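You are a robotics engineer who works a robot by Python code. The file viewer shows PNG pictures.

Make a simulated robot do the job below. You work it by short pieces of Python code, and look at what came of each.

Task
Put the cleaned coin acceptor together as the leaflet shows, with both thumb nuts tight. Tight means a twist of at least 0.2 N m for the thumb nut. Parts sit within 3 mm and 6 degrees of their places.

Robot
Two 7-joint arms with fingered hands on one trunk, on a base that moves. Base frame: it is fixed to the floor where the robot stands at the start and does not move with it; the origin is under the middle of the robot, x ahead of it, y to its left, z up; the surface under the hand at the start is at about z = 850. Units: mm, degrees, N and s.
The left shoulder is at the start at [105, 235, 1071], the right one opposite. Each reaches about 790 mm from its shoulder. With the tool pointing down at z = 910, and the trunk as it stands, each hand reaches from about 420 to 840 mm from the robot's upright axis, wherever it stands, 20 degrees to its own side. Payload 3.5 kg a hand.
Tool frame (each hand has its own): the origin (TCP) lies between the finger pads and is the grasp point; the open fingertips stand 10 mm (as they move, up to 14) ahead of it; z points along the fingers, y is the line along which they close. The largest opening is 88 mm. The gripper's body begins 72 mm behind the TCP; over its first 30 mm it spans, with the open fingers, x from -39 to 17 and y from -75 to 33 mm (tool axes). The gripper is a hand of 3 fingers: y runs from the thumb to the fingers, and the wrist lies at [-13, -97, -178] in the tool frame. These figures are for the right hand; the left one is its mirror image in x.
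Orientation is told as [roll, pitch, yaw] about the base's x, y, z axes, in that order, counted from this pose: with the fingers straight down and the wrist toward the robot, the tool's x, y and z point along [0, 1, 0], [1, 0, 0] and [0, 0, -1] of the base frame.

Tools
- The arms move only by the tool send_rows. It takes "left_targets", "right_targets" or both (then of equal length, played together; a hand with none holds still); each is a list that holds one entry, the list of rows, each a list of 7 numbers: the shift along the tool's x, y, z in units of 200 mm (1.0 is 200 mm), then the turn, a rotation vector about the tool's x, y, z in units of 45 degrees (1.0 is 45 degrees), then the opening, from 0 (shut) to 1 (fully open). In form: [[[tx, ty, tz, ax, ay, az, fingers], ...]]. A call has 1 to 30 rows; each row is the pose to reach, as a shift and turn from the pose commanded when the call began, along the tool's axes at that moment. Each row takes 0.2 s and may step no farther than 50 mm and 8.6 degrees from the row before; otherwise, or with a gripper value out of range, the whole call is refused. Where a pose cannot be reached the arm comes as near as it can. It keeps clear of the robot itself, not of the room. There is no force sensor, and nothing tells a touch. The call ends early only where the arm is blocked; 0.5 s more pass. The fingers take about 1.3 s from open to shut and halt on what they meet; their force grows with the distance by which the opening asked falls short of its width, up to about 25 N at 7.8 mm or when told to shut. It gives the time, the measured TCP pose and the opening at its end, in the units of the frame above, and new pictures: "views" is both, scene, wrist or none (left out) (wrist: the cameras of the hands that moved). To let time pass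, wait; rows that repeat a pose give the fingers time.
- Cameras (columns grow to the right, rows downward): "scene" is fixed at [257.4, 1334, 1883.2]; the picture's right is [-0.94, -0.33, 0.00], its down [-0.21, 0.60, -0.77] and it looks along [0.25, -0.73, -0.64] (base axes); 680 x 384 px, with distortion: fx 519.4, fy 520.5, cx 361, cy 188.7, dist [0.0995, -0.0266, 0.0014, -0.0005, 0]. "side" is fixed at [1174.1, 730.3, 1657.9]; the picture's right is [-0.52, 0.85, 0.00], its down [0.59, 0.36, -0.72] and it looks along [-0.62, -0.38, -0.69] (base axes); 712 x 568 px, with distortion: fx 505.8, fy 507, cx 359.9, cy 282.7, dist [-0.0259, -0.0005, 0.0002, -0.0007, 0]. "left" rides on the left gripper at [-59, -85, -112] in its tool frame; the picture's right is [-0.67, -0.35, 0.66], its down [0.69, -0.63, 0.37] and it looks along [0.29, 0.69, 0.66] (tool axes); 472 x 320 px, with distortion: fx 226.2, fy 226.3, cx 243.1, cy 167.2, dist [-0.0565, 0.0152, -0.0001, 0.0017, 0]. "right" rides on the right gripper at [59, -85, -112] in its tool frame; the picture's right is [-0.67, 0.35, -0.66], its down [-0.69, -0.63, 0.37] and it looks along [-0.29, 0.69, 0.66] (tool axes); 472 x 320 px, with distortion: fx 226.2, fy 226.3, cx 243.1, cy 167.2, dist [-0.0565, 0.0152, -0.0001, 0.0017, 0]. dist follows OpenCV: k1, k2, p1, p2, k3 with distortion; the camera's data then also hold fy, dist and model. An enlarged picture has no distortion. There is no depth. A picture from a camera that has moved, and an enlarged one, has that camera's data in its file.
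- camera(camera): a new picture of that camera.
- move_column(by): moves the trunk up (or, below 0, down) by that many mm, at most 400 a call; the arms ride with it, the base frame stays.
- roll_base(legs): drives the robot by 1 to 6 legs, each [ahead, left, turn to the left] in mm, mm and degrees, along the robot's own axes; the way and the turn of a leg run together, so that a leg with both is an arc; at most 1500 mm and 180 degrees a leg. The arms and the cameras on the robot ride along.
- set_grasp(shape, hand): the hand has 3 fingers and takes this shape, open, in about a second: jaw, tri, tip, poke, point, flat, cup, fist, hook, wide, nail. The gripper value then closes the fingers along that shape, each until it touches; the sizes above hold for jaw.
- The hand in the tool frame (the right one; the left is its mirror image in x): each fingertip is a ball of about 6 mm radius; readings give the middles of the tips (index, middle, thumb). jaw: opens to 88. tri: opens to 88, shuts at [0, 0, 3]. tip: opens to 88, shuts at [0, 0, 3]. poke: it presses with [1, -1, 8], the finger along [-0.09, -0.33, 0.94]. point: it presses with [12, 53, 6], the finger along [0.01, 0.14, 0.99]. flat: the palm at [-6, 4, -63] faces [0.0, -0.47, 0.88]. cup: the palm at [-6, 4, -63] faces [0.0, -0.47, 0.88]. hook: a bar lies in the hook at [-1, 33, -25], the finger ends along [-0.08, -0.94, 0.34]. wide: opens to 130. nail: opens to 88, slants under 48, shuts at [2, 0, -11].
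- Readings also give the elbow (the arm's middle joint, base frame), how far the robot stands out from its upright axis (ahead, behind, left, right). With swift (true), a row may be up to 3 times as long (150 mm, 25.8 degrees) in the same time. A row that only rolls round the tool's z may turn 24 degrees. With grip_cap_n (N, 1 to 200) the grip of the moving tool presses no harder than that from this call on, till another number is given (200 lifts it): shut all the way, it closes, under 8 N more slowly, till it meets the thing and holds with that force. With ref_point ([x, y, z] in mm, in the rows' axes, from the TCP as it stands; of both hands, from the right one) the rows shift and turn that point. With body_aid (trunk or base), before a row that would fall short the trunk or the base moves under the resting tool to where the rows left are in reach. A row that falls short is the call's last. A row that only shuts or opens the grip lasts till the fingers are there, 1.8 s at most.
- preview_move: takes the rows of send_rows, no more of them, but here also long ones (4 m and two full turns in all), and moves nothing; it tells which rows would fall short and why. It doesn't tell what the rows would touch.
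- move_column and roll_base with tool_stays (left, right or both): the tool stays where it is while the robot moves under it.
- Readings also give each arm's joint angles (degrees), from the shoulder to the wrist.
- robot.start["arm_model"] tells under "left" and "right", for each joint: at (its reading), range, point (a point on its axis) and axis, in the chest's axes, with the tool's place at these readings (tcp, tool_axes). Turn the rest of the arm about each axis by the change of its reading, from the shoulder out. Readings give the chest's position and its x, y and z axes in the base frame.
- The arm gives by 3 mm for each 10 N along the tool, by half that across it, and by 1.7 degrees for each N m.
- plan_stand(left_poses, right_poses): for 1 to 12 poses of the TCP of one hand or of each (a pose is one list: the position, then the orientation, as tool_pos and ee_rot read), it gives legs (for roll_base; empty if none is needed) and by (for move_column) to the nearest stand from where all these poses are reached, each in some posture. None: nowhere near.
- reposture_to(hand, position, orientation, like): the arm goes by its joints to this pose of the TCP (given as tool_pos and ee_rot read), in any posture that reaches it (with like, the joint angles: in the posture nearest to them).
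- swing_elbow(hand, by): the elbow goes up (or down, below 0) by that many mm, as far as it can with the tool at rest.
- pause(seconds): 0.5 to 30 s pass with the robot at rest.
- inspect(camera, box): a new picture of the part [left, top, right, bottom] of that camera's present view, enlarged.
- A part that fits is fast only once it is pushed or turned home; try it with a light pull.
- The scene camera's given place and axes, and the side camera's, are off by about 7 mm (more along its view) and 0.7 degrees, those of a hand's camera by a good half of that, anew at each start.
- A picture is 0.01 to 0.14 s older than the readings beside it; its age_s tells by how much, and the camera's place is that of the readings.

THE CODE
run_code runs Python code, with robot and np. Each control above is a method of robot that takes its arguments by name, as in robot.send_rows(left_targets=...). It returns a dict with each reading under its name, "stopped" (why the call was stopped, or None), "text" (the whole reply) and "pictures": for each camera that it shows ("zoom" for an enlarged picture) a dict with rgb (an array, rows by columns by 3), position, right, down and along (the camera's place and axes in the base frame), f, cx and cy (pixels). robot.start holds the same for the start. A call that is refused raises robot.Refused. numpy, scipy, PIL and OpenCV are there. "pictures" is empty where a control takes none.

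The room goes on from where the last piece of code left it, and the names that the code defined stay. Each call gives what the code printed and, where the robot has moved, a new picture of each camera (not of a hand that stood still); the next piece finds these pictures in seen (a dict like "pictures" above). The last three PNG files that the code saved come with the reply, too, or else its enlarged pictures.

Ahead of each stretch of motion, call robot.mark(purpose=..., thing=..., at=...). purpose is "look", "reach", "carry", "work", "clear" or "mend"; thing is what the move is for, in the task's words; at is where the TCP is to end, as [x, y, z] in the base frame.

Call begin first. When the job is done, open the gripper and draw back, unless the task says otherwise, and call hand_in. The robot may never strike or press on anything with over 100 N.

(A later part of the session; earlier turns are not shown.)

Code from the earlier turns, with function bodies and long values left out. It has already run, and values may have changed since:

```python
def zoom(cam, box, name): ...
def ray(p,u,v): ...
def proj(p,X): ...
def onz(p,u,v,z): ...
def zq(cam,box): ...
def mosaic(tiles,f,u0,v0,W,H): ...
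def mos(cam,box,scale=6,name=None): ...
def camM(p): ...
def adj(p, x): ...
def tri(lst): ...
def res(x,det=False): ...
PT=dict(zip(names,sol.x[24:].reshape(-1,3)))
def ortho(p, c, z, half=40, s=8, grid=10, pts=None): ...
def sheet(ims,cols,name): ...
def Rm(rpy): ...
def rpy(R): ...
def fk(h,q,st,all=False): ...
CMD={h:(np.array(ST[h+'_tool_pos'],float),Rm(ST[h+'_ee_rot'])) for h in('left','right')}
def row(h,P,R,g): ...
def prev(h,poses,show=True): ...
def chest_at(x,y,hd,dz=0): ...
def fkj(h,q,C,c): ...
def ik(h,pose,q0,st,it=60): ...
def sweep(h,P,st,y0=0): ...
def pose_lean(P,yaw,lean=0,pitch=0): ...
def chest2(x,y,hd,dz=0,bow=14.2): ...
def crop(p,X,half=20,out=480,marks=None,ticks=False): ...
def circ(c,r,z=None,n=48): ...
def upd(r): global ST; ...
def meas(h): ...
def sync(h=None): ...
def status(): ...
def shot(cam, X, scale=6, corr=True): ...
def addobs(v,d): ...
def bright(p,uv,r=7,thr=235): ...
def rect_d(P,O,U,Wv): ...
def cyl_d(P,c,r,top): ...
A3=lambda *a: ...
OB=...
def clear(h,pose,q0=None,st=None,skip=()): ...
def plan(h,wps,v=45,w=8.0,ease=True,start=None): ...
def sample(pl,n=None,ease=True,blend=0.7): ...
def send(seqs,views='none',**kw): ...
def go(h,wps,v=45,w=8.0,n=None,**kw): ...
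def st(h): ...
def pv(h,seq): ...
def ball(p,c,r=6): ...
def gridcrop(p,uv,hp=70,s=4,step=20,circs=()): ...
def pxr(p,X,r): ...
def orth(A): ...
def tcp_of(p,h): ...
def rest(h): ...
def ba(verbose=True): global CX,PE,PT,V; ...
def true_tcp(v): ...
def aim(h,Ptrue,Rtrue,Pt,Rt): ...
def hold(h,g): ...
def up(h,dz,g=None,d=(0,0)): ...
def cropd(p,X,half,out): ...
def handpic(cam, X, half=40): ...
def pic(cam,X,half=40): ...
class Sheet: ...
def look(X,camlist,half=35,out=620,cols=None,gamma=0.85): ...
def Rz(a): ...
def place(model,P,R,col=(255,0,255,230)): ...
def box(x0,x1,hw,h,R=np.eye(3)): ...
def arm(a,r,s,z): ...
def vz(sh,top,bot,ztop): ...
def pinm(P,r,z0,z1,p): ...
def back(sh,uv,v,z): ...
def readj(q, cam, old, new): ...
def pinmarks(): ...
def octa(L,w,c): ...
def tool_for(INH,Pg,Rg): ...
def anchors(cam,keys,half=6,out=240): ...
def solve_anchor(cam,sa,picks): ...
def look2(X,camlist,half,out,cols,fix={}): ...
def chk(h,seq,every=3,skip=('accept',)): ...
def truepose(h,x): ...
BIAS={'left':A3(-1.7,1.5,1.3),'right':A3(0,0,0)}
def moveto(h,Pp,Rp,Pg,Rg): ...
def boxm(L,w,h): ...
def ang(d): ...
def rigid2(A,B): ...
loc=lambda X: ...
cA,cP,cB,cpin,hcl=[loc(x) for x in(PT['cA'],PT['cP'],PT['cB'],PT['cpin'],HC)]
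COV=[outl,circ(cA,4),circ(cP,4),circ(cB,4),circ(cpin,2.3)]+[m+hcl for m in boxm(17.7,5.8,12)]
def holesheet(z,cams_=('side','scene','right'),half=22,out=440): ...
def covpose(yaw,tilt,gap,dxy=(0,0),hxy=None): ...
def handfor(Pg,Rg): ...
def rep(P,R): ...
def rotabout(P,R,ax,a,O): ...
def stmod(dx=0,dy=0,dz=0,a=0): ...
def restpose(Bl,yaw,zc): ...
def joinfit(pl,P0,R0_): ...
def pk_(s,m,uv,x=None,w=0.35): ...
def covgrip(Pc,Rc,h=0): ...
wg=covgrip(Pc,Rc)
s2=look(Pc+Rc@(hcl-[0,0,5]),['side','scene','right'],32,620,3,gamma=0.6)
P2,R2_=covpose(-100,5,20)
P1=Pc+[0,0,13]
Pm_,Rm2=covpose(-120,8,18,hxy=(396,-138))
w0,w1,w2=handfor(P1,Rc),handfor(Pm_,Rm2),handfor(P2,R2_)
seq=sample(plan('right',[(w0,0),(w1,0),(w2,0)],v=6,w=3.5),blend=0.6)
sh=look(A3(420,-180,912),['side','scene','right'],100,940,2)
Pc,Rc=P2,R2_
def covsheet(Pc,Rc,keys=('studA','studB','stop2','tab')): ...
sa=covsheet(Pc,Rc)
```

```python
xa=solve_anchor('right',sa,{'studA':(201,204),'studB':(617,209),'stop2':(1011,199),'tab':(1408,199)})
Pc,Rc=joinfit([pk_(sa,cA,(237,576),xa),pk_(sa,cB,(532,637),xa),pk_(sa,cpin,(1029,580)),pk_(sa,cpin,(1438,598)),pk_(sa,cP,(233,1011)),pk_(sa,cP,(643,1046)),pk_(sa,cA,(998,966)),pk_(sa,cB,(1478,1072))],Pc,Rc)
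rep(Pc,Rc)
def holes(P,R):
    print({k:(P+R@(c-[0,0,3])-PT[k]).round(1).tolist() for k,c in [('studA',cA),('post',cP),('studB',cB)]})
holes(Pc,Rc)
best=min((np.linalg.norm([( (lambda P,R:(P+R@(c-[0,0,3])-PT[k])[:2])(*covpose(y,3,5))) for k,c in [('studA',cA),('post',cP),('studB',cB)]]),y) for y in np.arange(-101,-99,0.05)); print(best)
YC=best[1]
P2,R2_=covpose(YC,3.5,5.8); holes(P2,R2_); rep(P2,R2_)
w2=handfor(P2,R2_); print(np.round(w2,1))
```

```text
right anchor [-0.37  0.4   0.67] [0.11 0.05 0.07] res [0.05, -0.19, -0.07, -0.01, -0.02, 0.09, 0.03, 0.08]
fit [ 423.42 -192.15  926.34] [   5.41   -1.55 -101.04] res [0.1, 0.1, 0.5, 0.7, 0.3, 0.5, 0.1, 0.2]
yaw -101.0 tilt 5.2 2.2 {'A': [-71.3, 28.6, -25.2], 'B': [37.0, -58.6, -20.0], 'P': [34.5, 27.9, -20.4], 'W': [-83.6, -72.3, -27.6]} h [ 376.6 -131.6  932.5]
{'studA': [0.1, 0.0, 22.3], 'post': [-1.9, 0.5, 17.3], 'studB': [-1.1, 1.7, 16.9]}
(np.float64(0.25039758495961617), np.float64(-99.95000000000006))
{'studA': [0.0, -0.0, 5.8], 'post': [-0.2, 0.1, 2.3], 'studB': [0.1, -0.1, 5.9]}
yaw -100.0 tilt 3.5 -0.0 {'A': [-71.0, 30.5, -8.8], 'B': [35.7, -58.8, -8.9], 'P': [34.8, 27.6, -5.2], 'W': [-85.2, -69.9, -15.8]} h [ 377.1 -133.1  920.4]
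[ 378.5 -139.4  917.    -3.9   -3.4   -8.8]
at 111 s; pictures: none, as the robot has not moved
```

```python
seq=sample(plan('right',[(w2,0)],v=4,w=2)); pv('right',seq)
robot.mark(purpose='carry',thing='cover',at=[float(x) for x in w2[:3]])
send({'right':seq}); st('right')
Pc,Rc=P2,R2_
sa=covsheet(Pc,Rc)
```

```text
right 5 every row is in reach
right t 112.3 [377.5, -138.8, 917.9] [-4.0, -3.5, -8.8] gap 6.5 meas-cmd [-1.   0.6  0.9] tips [[6.8, 8.9, 4.4], [-7.2, 8.2, 3.8], [0.7, -10.6, 3.7]] q [133, 30, -128, 130, -154, 64, -62] elb [235.8, -276.7, 1334.3]
at 112 s; pictures: scene, right, side, a.png
```

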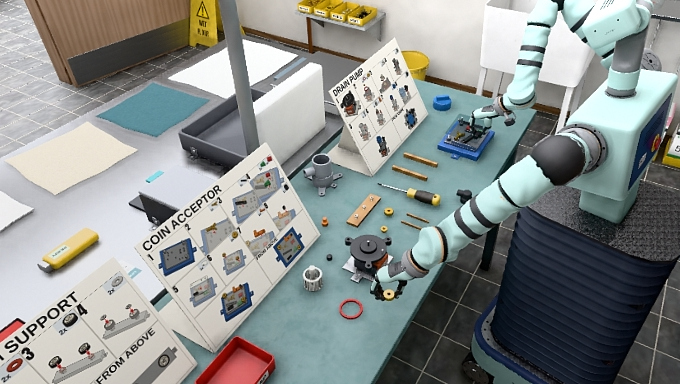

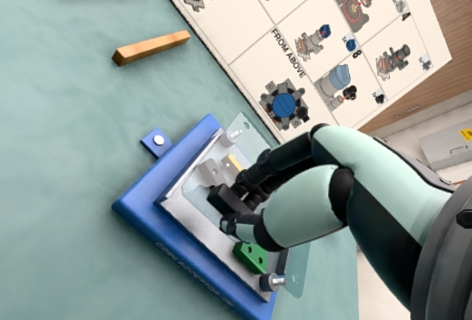

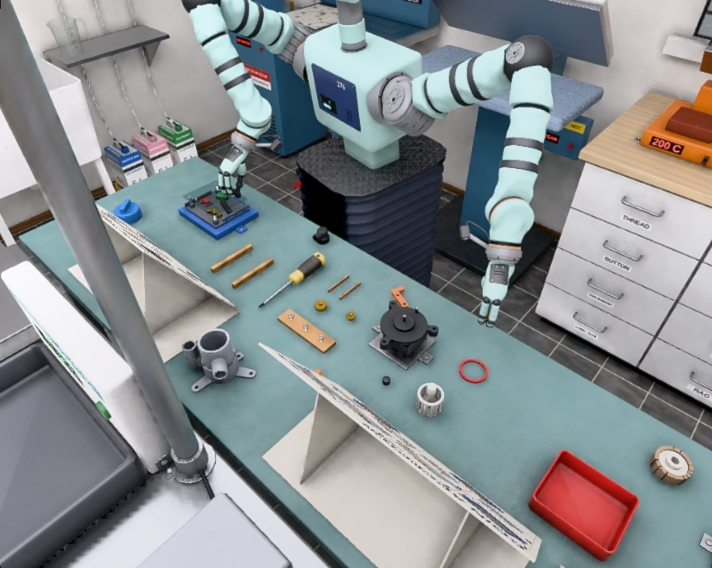

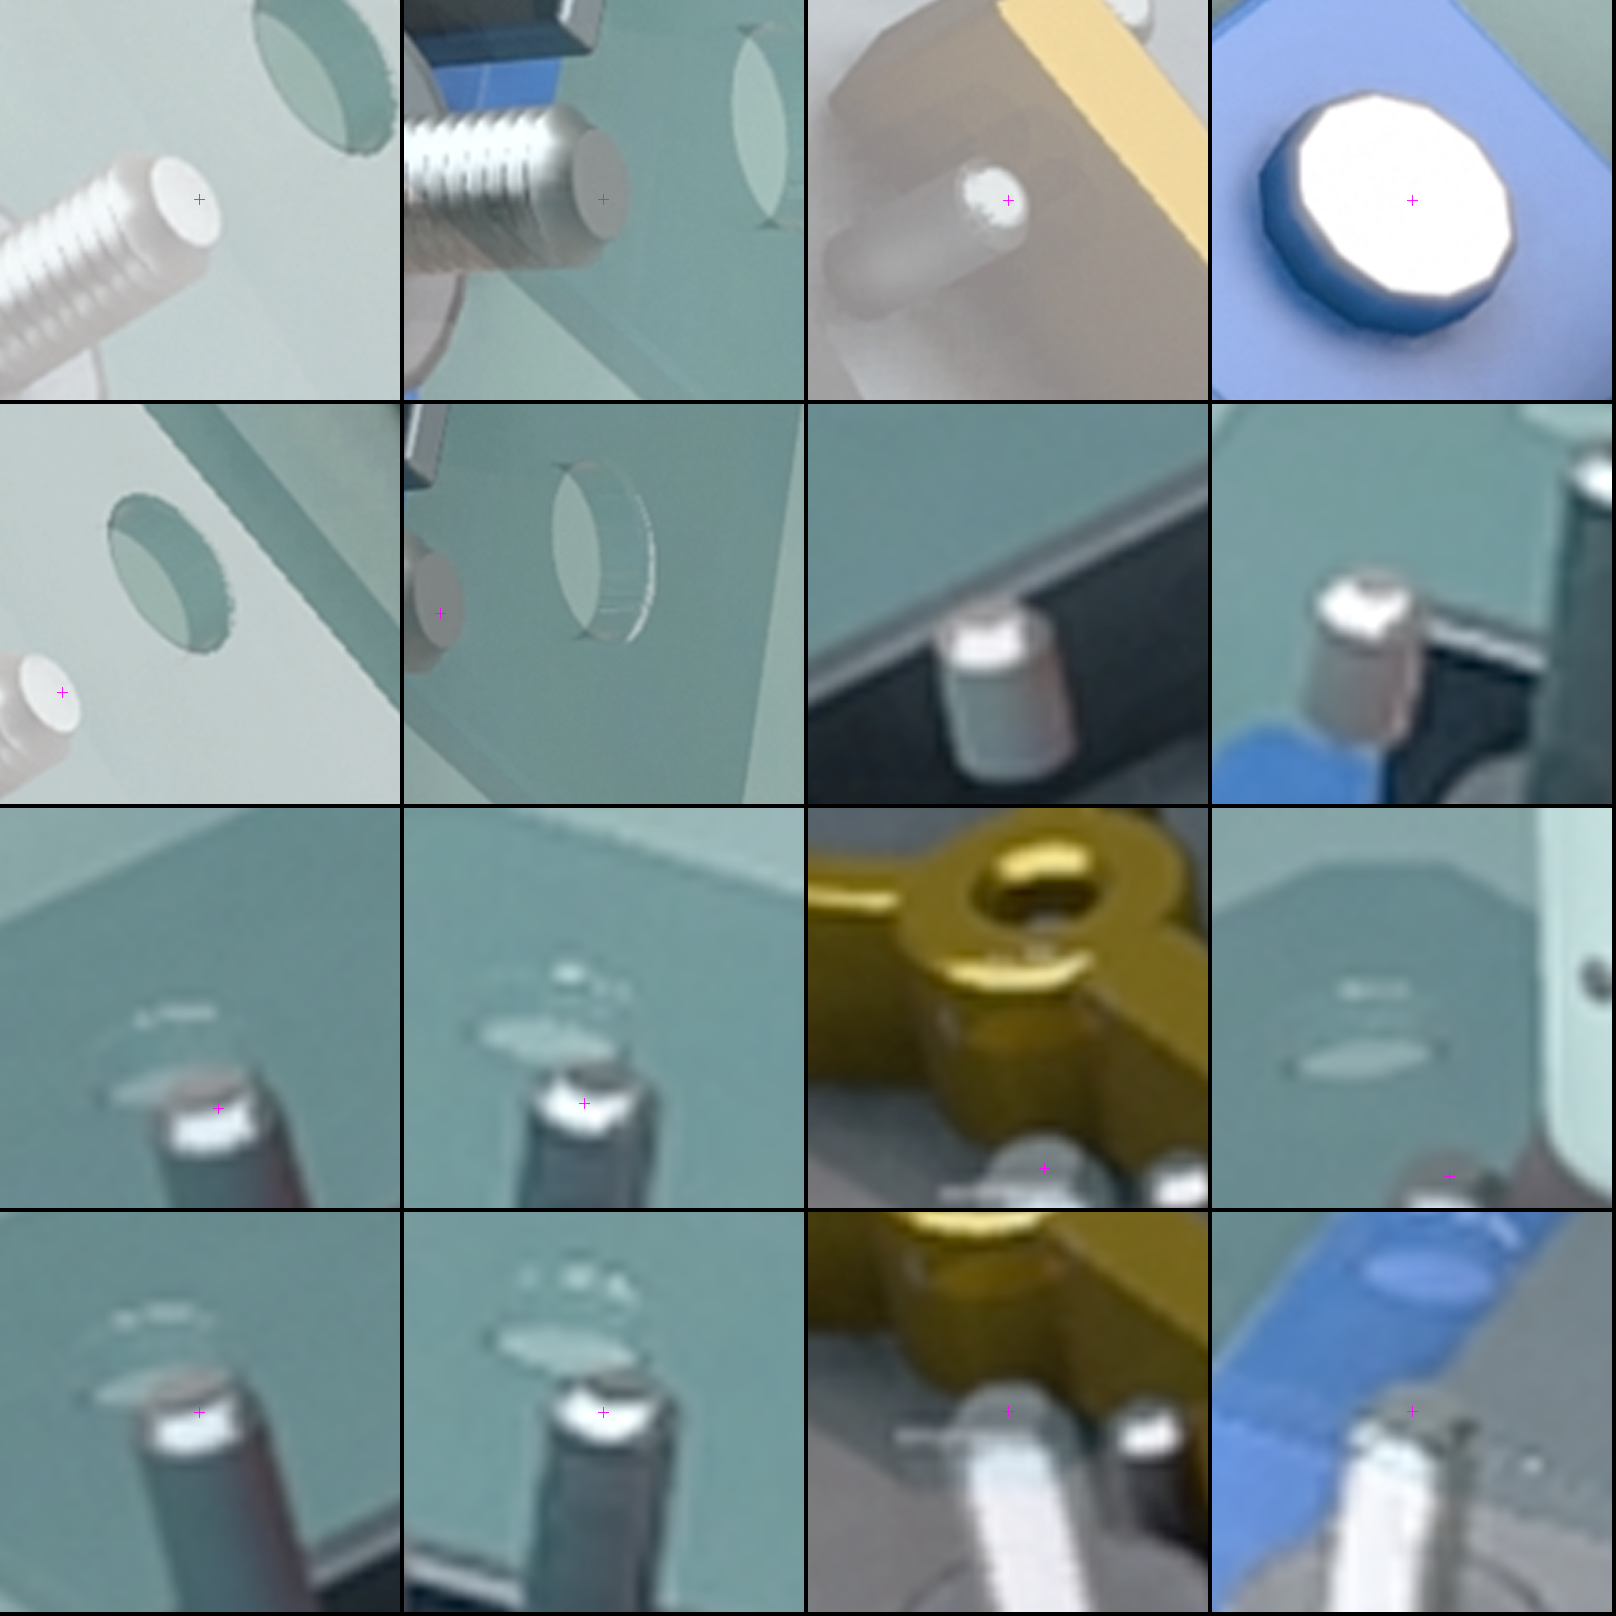

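```python
xa=solve_anchor('right',sa,{'studA':(186,201),'studB':(600,184),'stop2':(997,191),'tab':(1405,195)})
Pc,Rc=joinfit([pk_(sa,cA,(171,573),xa),pk_(sa,cB,(604,551),xa),pk_(sa,cpin,(996,633)),pk_(sa,cpin,(1361,605)),pk_(sa,cP,(183,1068)),pk_(sa,cP,(548,1039)),pk_(sa,cA,(1025,1011)),pk_(sa,cB,(1369,1045)),pk_(sa,cA,(1438,1263))],Pc,Rc)
rep(Pc,Rc); holes(Pc,Rc)
Ph,Rh=truepose('right',xa); print('true-cmd',(Ph-CMD['right'][0]).round(1),(rpy(Rh)-rpy(CMD['right'][1])).round(2))
```

```text
right anchor [-0.01  0.67 -0.51] [0.1  0.12 0.12] res [0.06, -0.23, -0.09, 0.01, 0.05, 0.09, -0.02, 0.09]
fit [ 426.   -192.43  911.68] [  2.21  -1.35 -98.62] res [0.1, 0.1, 0.5, 0.9, 0.2, 0.3, 0.3, 0.5, 0.4]
yaw -98.6 tilt 2.6 0.4 {'A': [-69.4, 30.9, -9.2], 'B': [35.1, -60.9, -8.2], 'P': [36.2, 25.5, -4.0], 'W': [-85.8, -69.1, -17.2]} h [ 377.2 -133.9  921.2]
{'studA': [-0.1, 1.5, 6.2], 'post': [2.2, 1.1, 1.0], 'studB': [2.2, -1.1, 5.3]}
true-cmd [-0.3  1.   1.2] [ 0.01 -0.25  0.12]
at 112 s; pictures: none, as the robot has not moved
```

```python
Pa,Ra=covpose(YC-0.15,2.6,6.0); Pb,Rb=covpose(YC-0.25,1.5,-5.0)
wa,wb=handfor(Pa,Ra),handfor(Pb,Rb); print(np.round(wa,1),np.round(wb,1))
seq=sample(plan('right',[(wa,0)],v=4,w=2),2,ease=False)
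seq+=[seq[-1]]+sample(plan('right',[(wb,0)],v=2.5,w=2,start=seq[-1][:2]),5,ease=False); pv('right',seq)
robot.mark(purpose='carry',thing='cover',at=[float(x) for x in wb[:3]])
send({'right':seq}); st('right')
sa=covsheet(Pb,Rb)
```

```text
[ 378.5 -138.6  917.3   -4.2   -3.2  -10.3] [ 378.7 -138.7  907.3   -3.5   -2.3  -10.4]
right 8 every row is in reach
right t 114.3 [377.1, -137.7, 909.6] [-3.4, -2.2, -10.0] gap 6.5 meas-cmd [-1.6  1.   2.3] tips [[6.8, 8.9, 4.4], [-7.2, 8.2, 3.8], [0.7, -10.6, 3.7]] q [131, 30, -128, 129, -152, 64, -62] elb [238.6, -274.4, 1328.1]
at 114 s; pictures: scene, right, side, a.png
```

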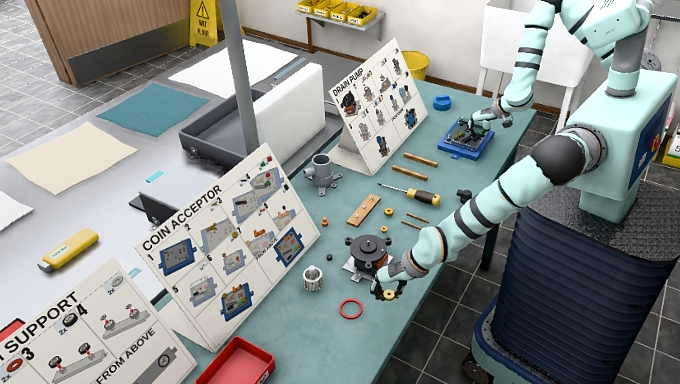

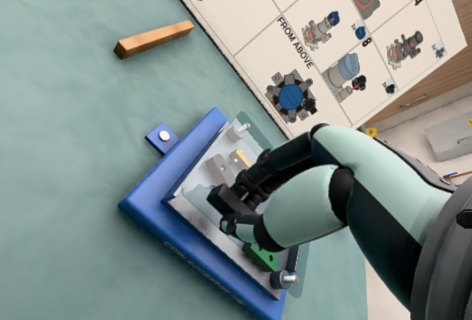

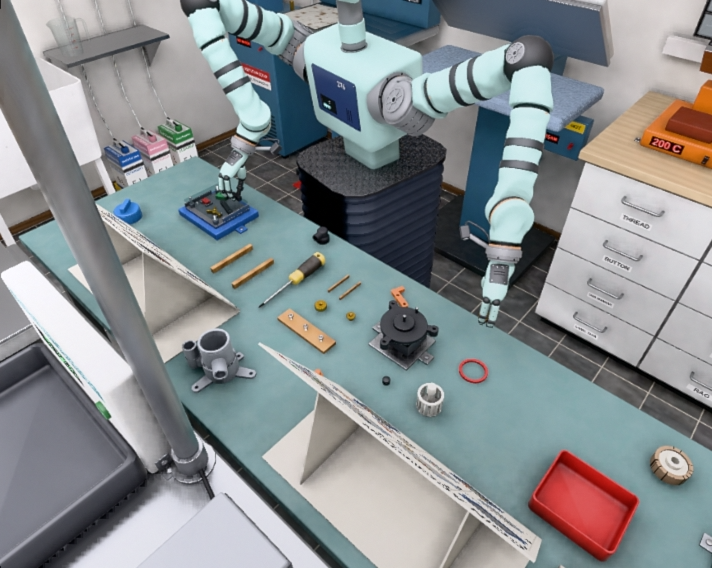

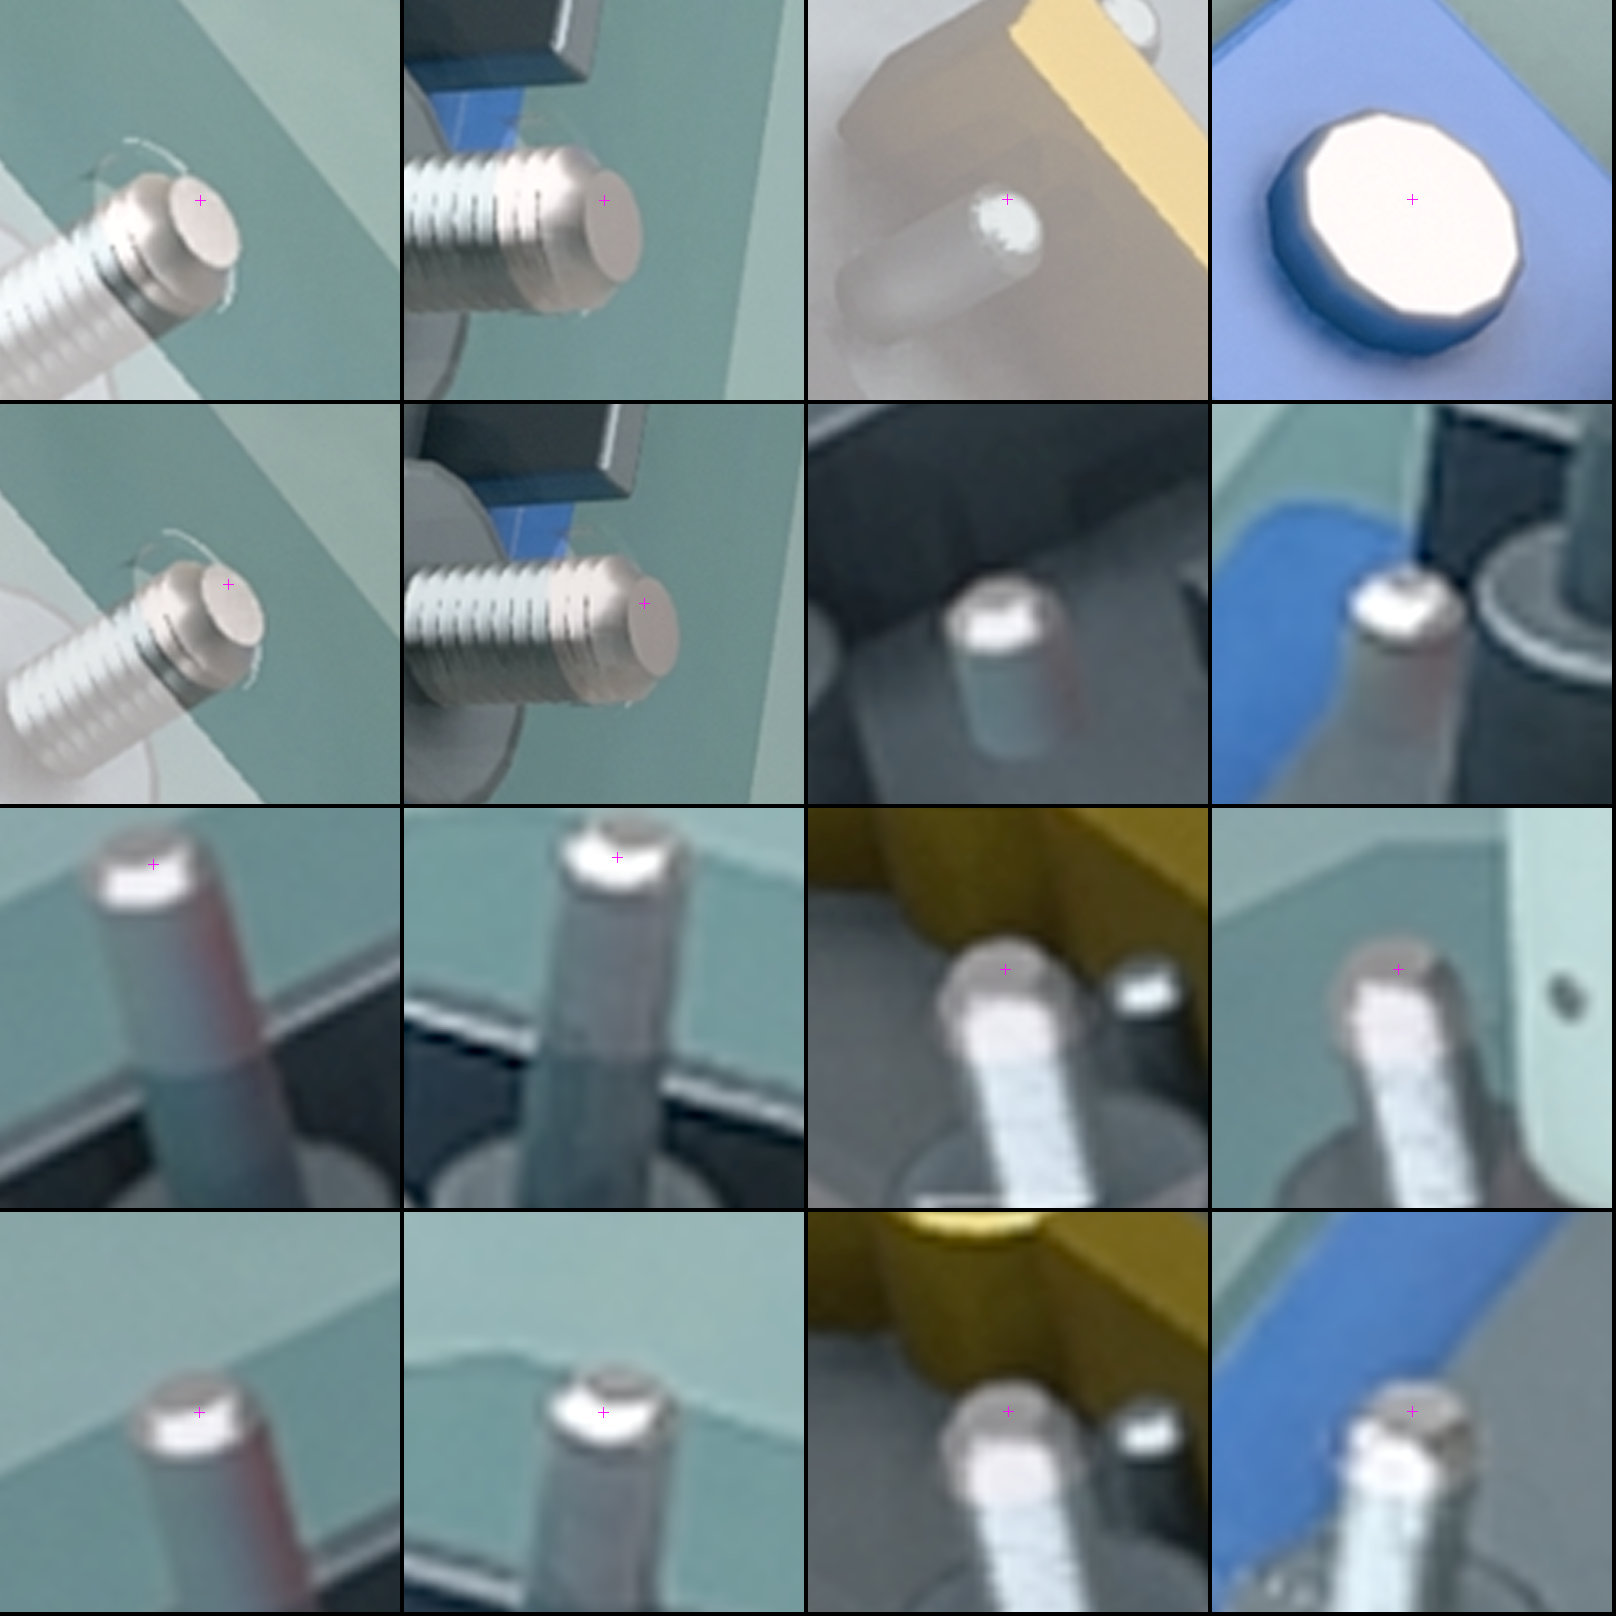

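```python
Pc,Rc=Pb+[0,0,0.3],Rb
Pd,Rd=covpose(YC-0.25,0,-12.8); wd=handfor(Pd,Rd); print(np.round(wd,1))
seq=sample(plan('right',[(wd,0)],v=2.5,w=2),4)
robot.mark(purpose='carry',thing='cover',at=[float(x) for x in wd[:3]])
send({'right':seq}); st('right')
sh=look(A3(420,-180,895),['side','scene','right'],90,940,2); sh.save('a.png',place(COV,*covpose(YC,0,-12.2)))
```

```text
[ 378.9 -138.9  900.5   -2.5   -1.2  -10.4]
right t 115.3 [377.8, -138.5, 903.3] [-2.2, -1.3, -10.1] gap 6.6 meas-cmd [-1.1  0.4  2.8] tips [[6.8, 8.9, 4.4], [-7.2, 8.2, 3.8], [-0.3, -11.1, 1.6]] q [130, 30, -128, 128, -153, 62, -61] elb [241.7, -279.8, 1323.6]
at 115 s; pictures: scene, right, side, a.png
```

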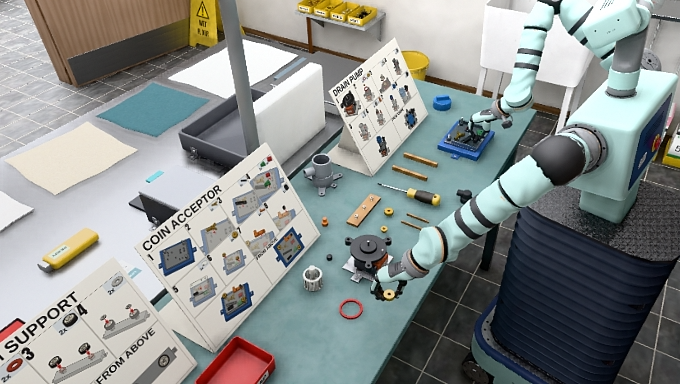

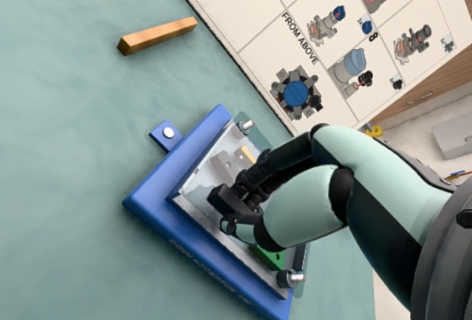

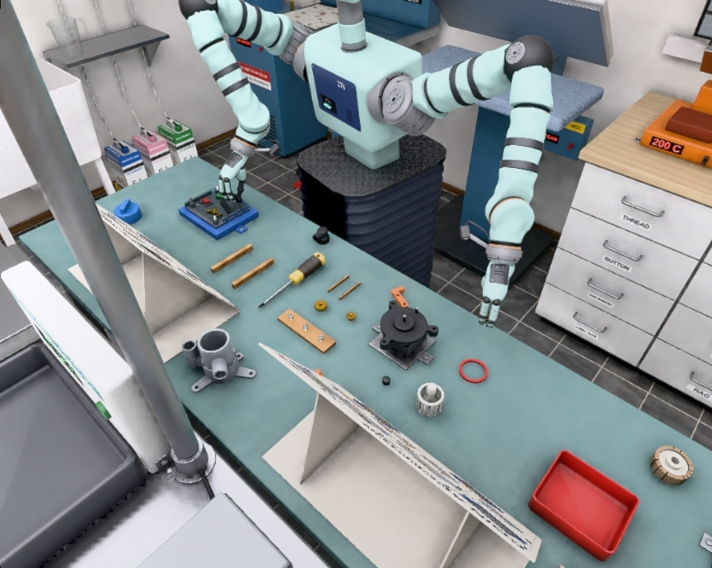

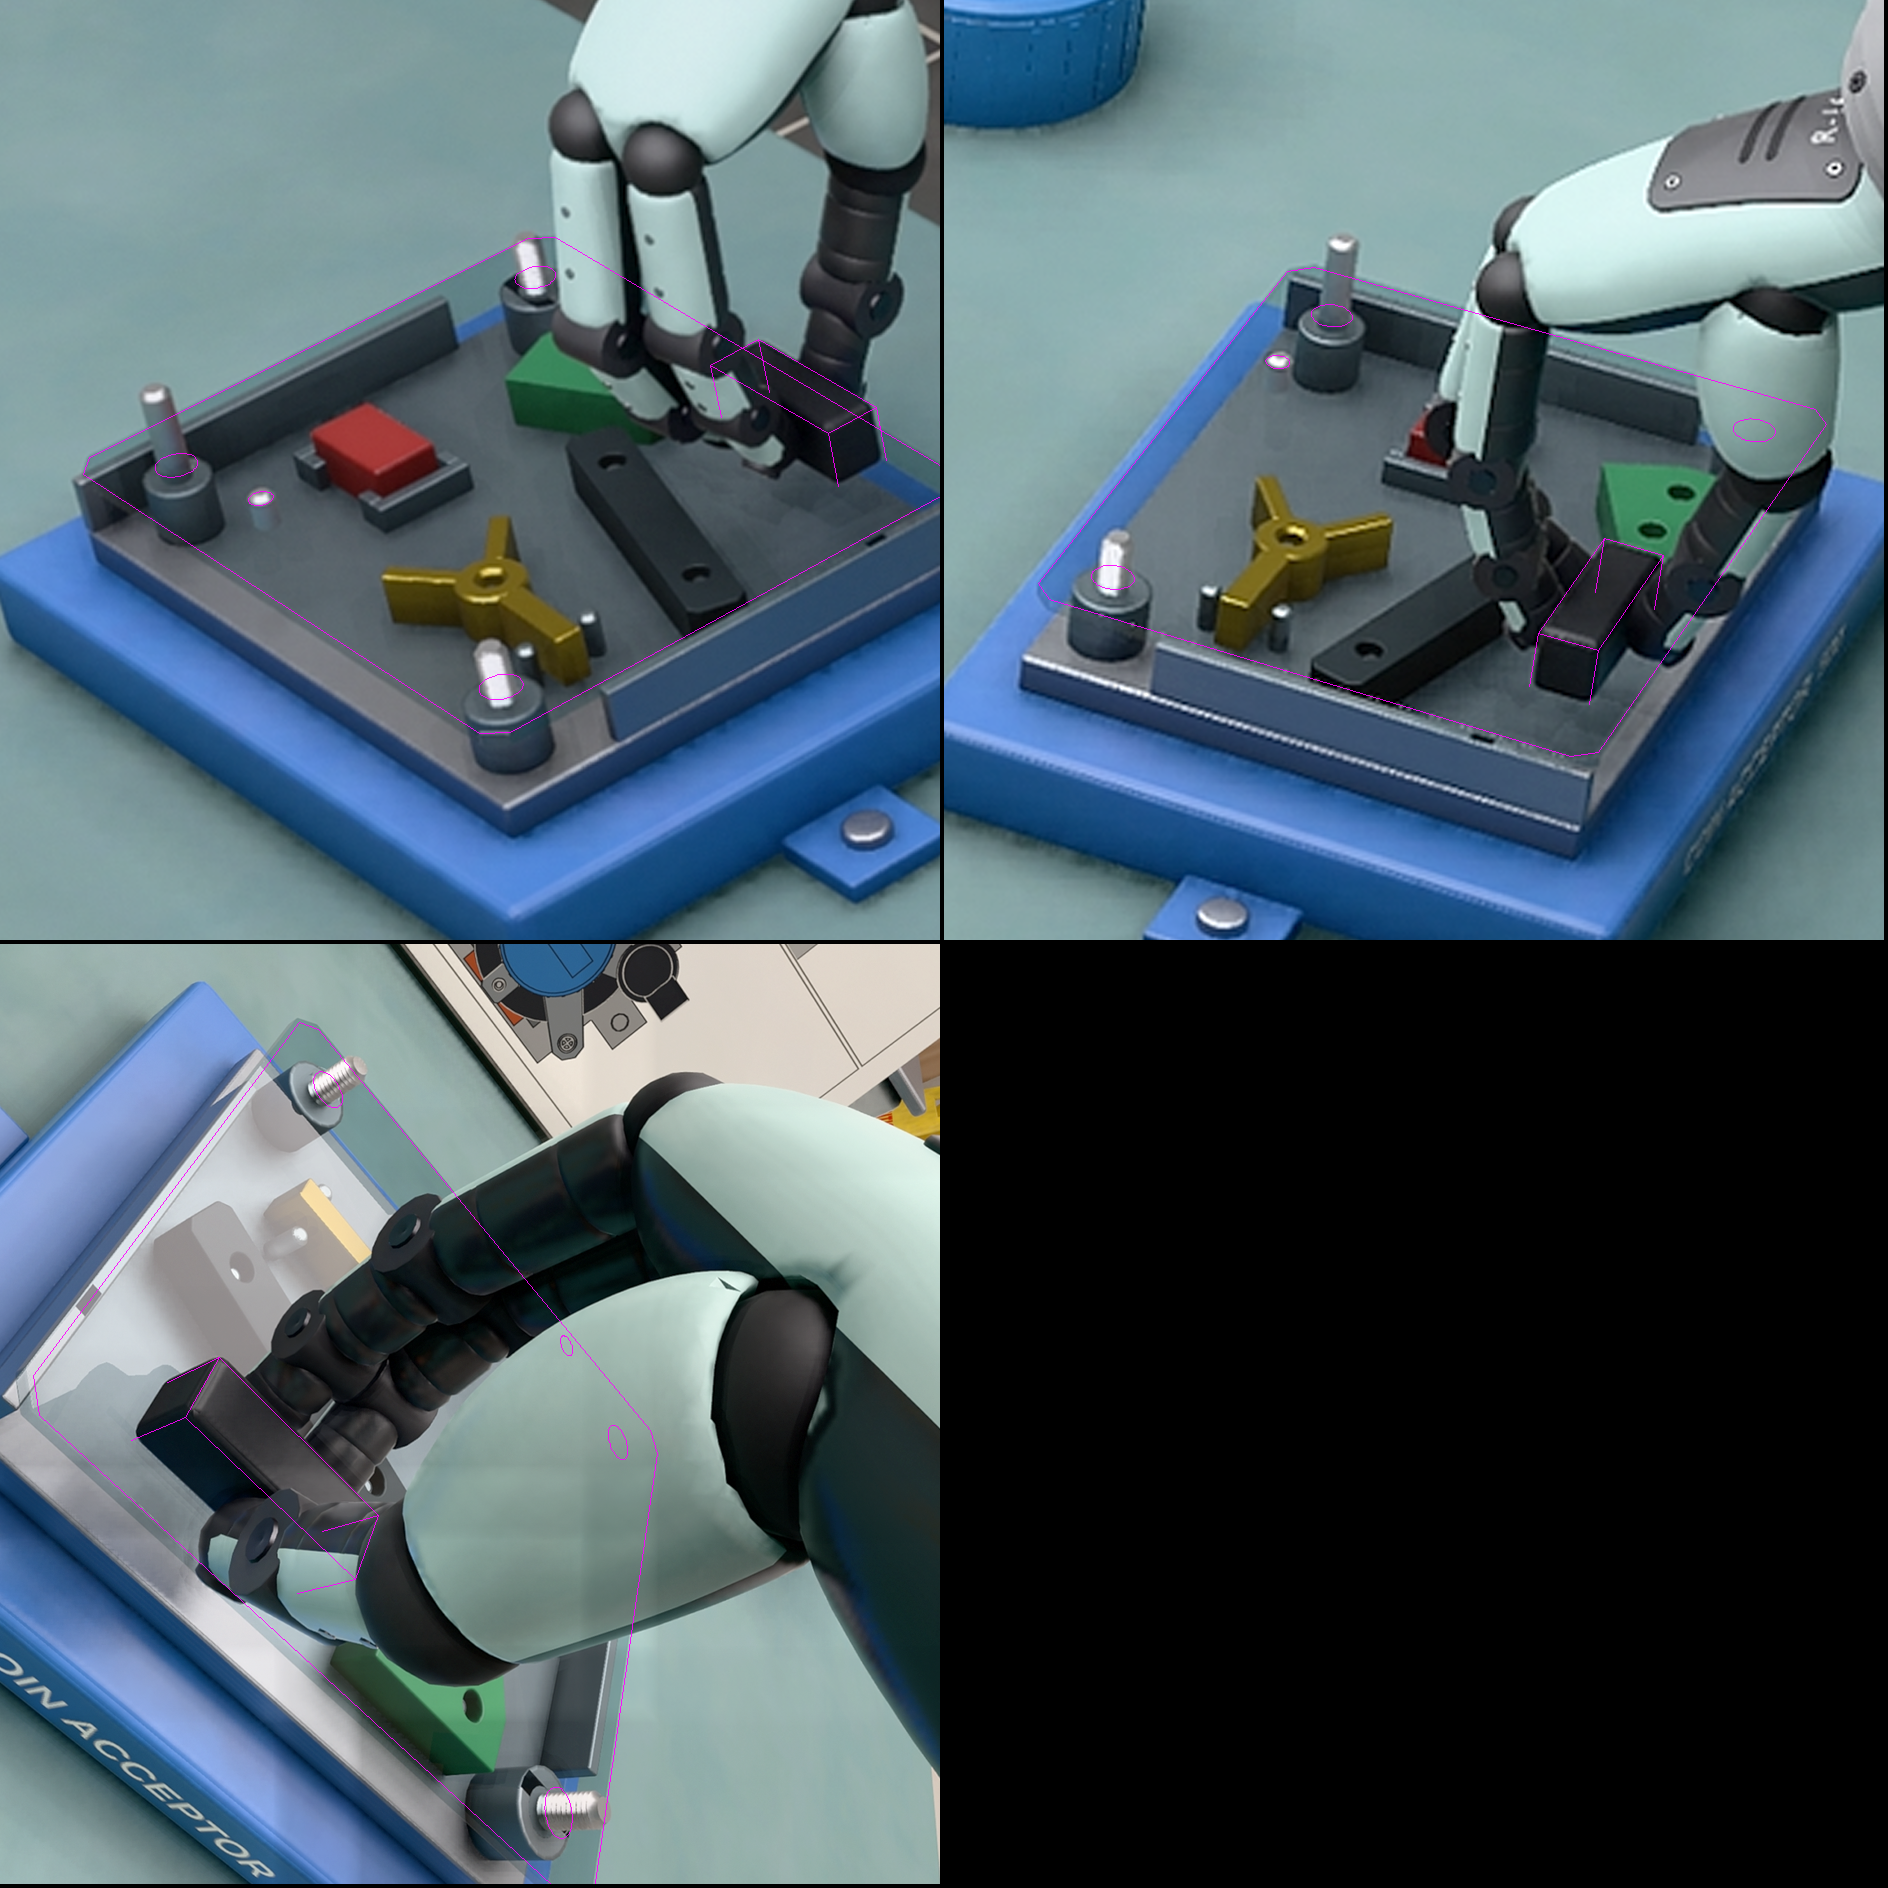

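```python
SB=PT['studB']; SA=PT['studA']
def lpath(S,yaw,z=921):
    return [([462,580,955,0,0,20],0),([505,430,982,0,0,15],0),([515,200,978,0,0,5],0),([490,0,962,0,0,5],0),([S[0]+25,S[1]+45,945,0,0,yaw],0),([S[0],S[1],z,0,0,yaw],0)]
PARK=[405,-385,965,0,0,5]
rs=[hold('right',0.3),up('right',3,0.33)]
rs+=sample(plan('right',[(list(CMD['right'][0]+[0,0,30])+[0,0,-10],0.4),([385,-220,955,0,0,-5],0.5),(PARK,0.5)],v=35,start=rs[-1][:2])); rs=rs[:2]+[(p,r,0.45) for p,r,g in rs[2:]]
pv('right',rs); chk('right',rs)
for y in [20,0,-20]:
    ls=sample(plan('left',lpath(SB,y),v=42)); pv('left',ls); chk('left',ls)
print(OB.keys())
```

```text
right 12 every row is in reach
worst (180, 'elbowpart', 'h9', [379.0, -139.0, 900.0]) end q [119.0, 80.0, -127.0, 110.0, -103.0, 28.0, -153.0] elb [68.0, -466.0, 1286.0]
left 23 left hand would fall short: row 19, 20, 21, 22, 23 (row 19: the arm would meet the other arm; short by 31.0 mm and 2.0 degrees; no clear posture reaches the last pose from here; it does with the base -71.0 mm ahead and -71.0 to the left; it does with the tool turned by [-10.0, 28.0, 0.0] degrees about the base axes; with body_aid the robot looks for a place from which the rows are in reach)
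worst (58, 'pump', 'h2', [480.0, 518.0, 966.0]) end q [134.0, -6.0, -117.0, 76.0, 132.0, -86.0, 162.0] elb [288.0, -11.0, 1272.0]
left 23 left hand would fall short: row 19, 20, 21, 22, 23 (row 19: the arm would meet the other arm; short by 24.0 mm and 1.0 degrees; the last pose is in reach with the trunk moved by 150.0 mm; with body_aid the robot looks for a place from which the rows are in reach)
worst (58, 'pump', 'h2', [480.0, 518.0, 966.0]) end q [101.0, 6.0, -84.0, 88.0, 101.0, -122.0, 164.0] elb [385.0, 49.0, 1154.0]
left 23 left hand would fall short: row 18, 19, 20, 21, 22, 23 (row 18: the arm would meet the other arm; short by 8.0 mm and 1.0 degrees; the last pose is in reach with the trunk moved by 100.0 mm; with body_aid the robot looks for a place from which the rows are in reach)
worst (58, 'pump', 'h2', [480.0, 518.0, 966.0]) end q [83.0, 8.0, -69.0, 96.0, 81.0, -128.0, 140.0] elb [395.0, 86.0, 1072.0]
dict_keys(['coinleaf', 'drainleaf', 'housing', 'pump', 'filter', 'elbowpart', 'pole', 'driver', 'accept'])
at 115 s; pictures: scene, side
```

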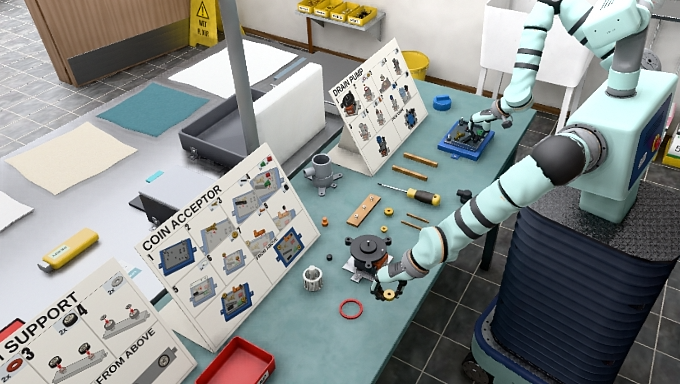

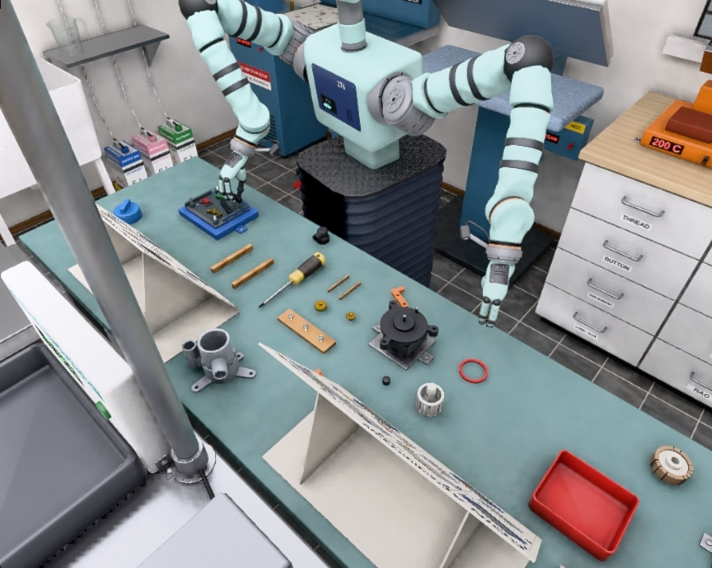

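```python
def pv2(seqs):
    n=max(len(s) for s in seqs.values()); idx=sorted(set(np.linspace(0,n-1,min(n,30)).round().astype(int)))
    a={h+'_targets':[[row(h,*s[min(i,len(s)-1)]) for i in idx]] for h,s in seqs.items()}
    t=robot.preview_move(**a)['text'].split('\n')[0]; print(n,len(idx),t[:420]); return 'every row' in t
for nm,S in [('B',SB),('A',SA)]:
  for y in [20,0,-20]:
    ls=sample(plan('left',lpath(S,y),v=60,w=10)); n0=len(ls)
    ls+=[(ls[-1][0]-[0,0,10],Rm([0,0,a]),0) for a in range(y-20,y-221,-20)]
    print(nm,y,n0,end=' '); pv2({'left':ls,'right':rs})
```

```text
B 20 17 28 28 left hand would fall short: row 16, 17, 27, 28 (row 16: the arm would meet the robot's body; short by 21.0 mm and 0.0 degrees; another posture of the arm reaches the last pose; with body_aid the robot looks for a place from which the rows are in reach)
B 0 17 28 28 left hand would fall short: row 26, 27, 28 (row 26: the arm would meet the robot's body; short by 1.0 mm and 163.0 degrees; the last pose is in reach with the trunk moved by -50.0 mm; with body_aid the robot looks for a place from which the rows are in reach)
B -20 17 28 28 left hand would fall short: row 25, 26, 27, 28 (row 25: the arm would meet the robot's body; short by 1.0 mm and 163.0 degrees; no clear posture reaches the last pose from here; it does with the base 0.0 mm ahead and -100.0 to the left; it does with the tool turned by [-26.0, -15.0, 0.0] degrees about the base axes; with body_aid the robot looks for a place from which the rows are in reach)
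A 20 15 26 26 left hand would fall short: row 25, 26 (row 25: the arm would meet the robot's body; short by 1.0 mm and 134.0 degrees; another posture of the arm reaches the last pose; with body_aid the robot looks for a place from which the rows are in reach)
A 0 15 26 26 left hand would fall short: row 24, 25, 26 (row 24: the arm would meet the robot's body; short by 1.0 mm and 134.0 degrees; another posture of the arm reaches the last pose; with body_aid the robot looks for a place from which the rows are in reach)
A -20 16 27 27 left hand would fall short: row 24, 25, 26, 27 (row 24: the arm would meet the robot's body; short by 1.0 mm and 134.0 degrees; another posture of the arm reaches the last pose; with body_aid the robot looks for a place from which the rows are in reach)
at 115 s; pictures: scene, side
```

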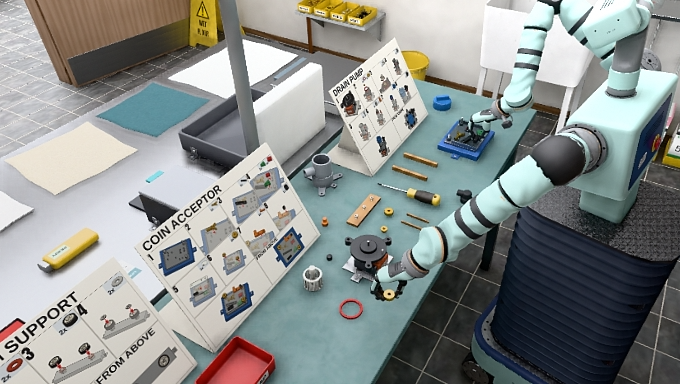

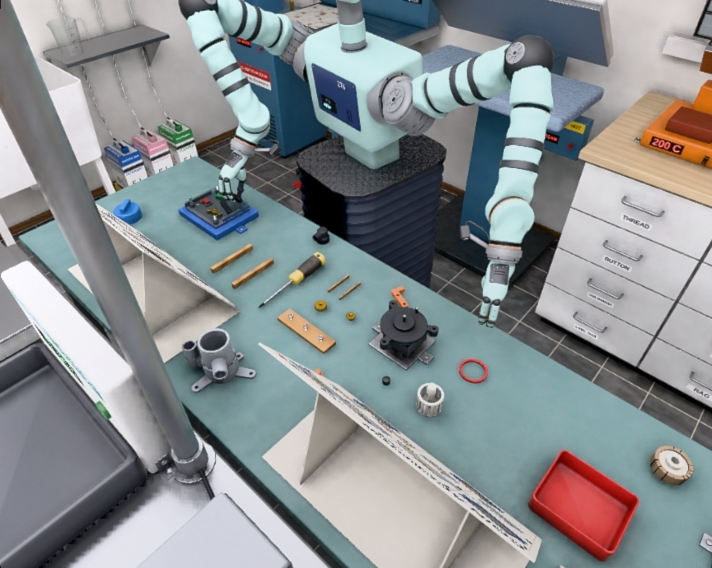

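```python
robot.mark(purpose='clear',thing='cover',at=[379.,-139.,932.])
send({'right':[hold('right',0.3),up('right',4,0.35),up('right',18,0.42),up('right',32,0.45,(1,-4))]})
rs=sample(plan('right',[([388,-220,958,0,0,-5],0.45),(PARK,0.45)],v=30))
ls=sample(plan('left',lpath(SB,-3,921),v=42))
ok=pv2({'left':ls,'right':rs})
if ok:
    robot.mark(purpose='carry',thing='thumb nut',at=[float(SB[0]),float(SB[1]),921.])
    send({'left':ls,'right':rs}); status()
    sh=look(A3(SB[0],SB[1],908),['side','scene','left','right'],32,800,2,gamma=0.7); sh.save('a.png',[SB])
```

```text
23 23 every row is in reach
t 123.4 stopped None base [4.1, 46.9, -19.9] chest [16.6, 37.0, 1149.5]
left [358.0, -217.9, 923.6] [0.3, -0.2, -3.1] gap 16.3 tri tips [[-6.9, 13.8, 2.7], [8.3, 13.1, 2.7], [0.0, -17.5, 2.2]] q [96.0, 6.6, -79.2, 91.0, 98.8, -129.7, 164.7] elb [393.0, 55.8, 1132.3]
right [404.7, -383.3, 965.2] [0.0, -0.1, 5.3] gap 38.5 tri tips [[7.0, 25.7, 3.7], [-7.1, 25.2, 4.3], [0.2, -25.9, 3.0]] q [120.4, 80.3, -127.9, 112.3, -105.4, 28.0, -151.2] elb [66.2, -470.7, 1289.2]
at 123 s; pictures: scene, right, left, side, a.png
```

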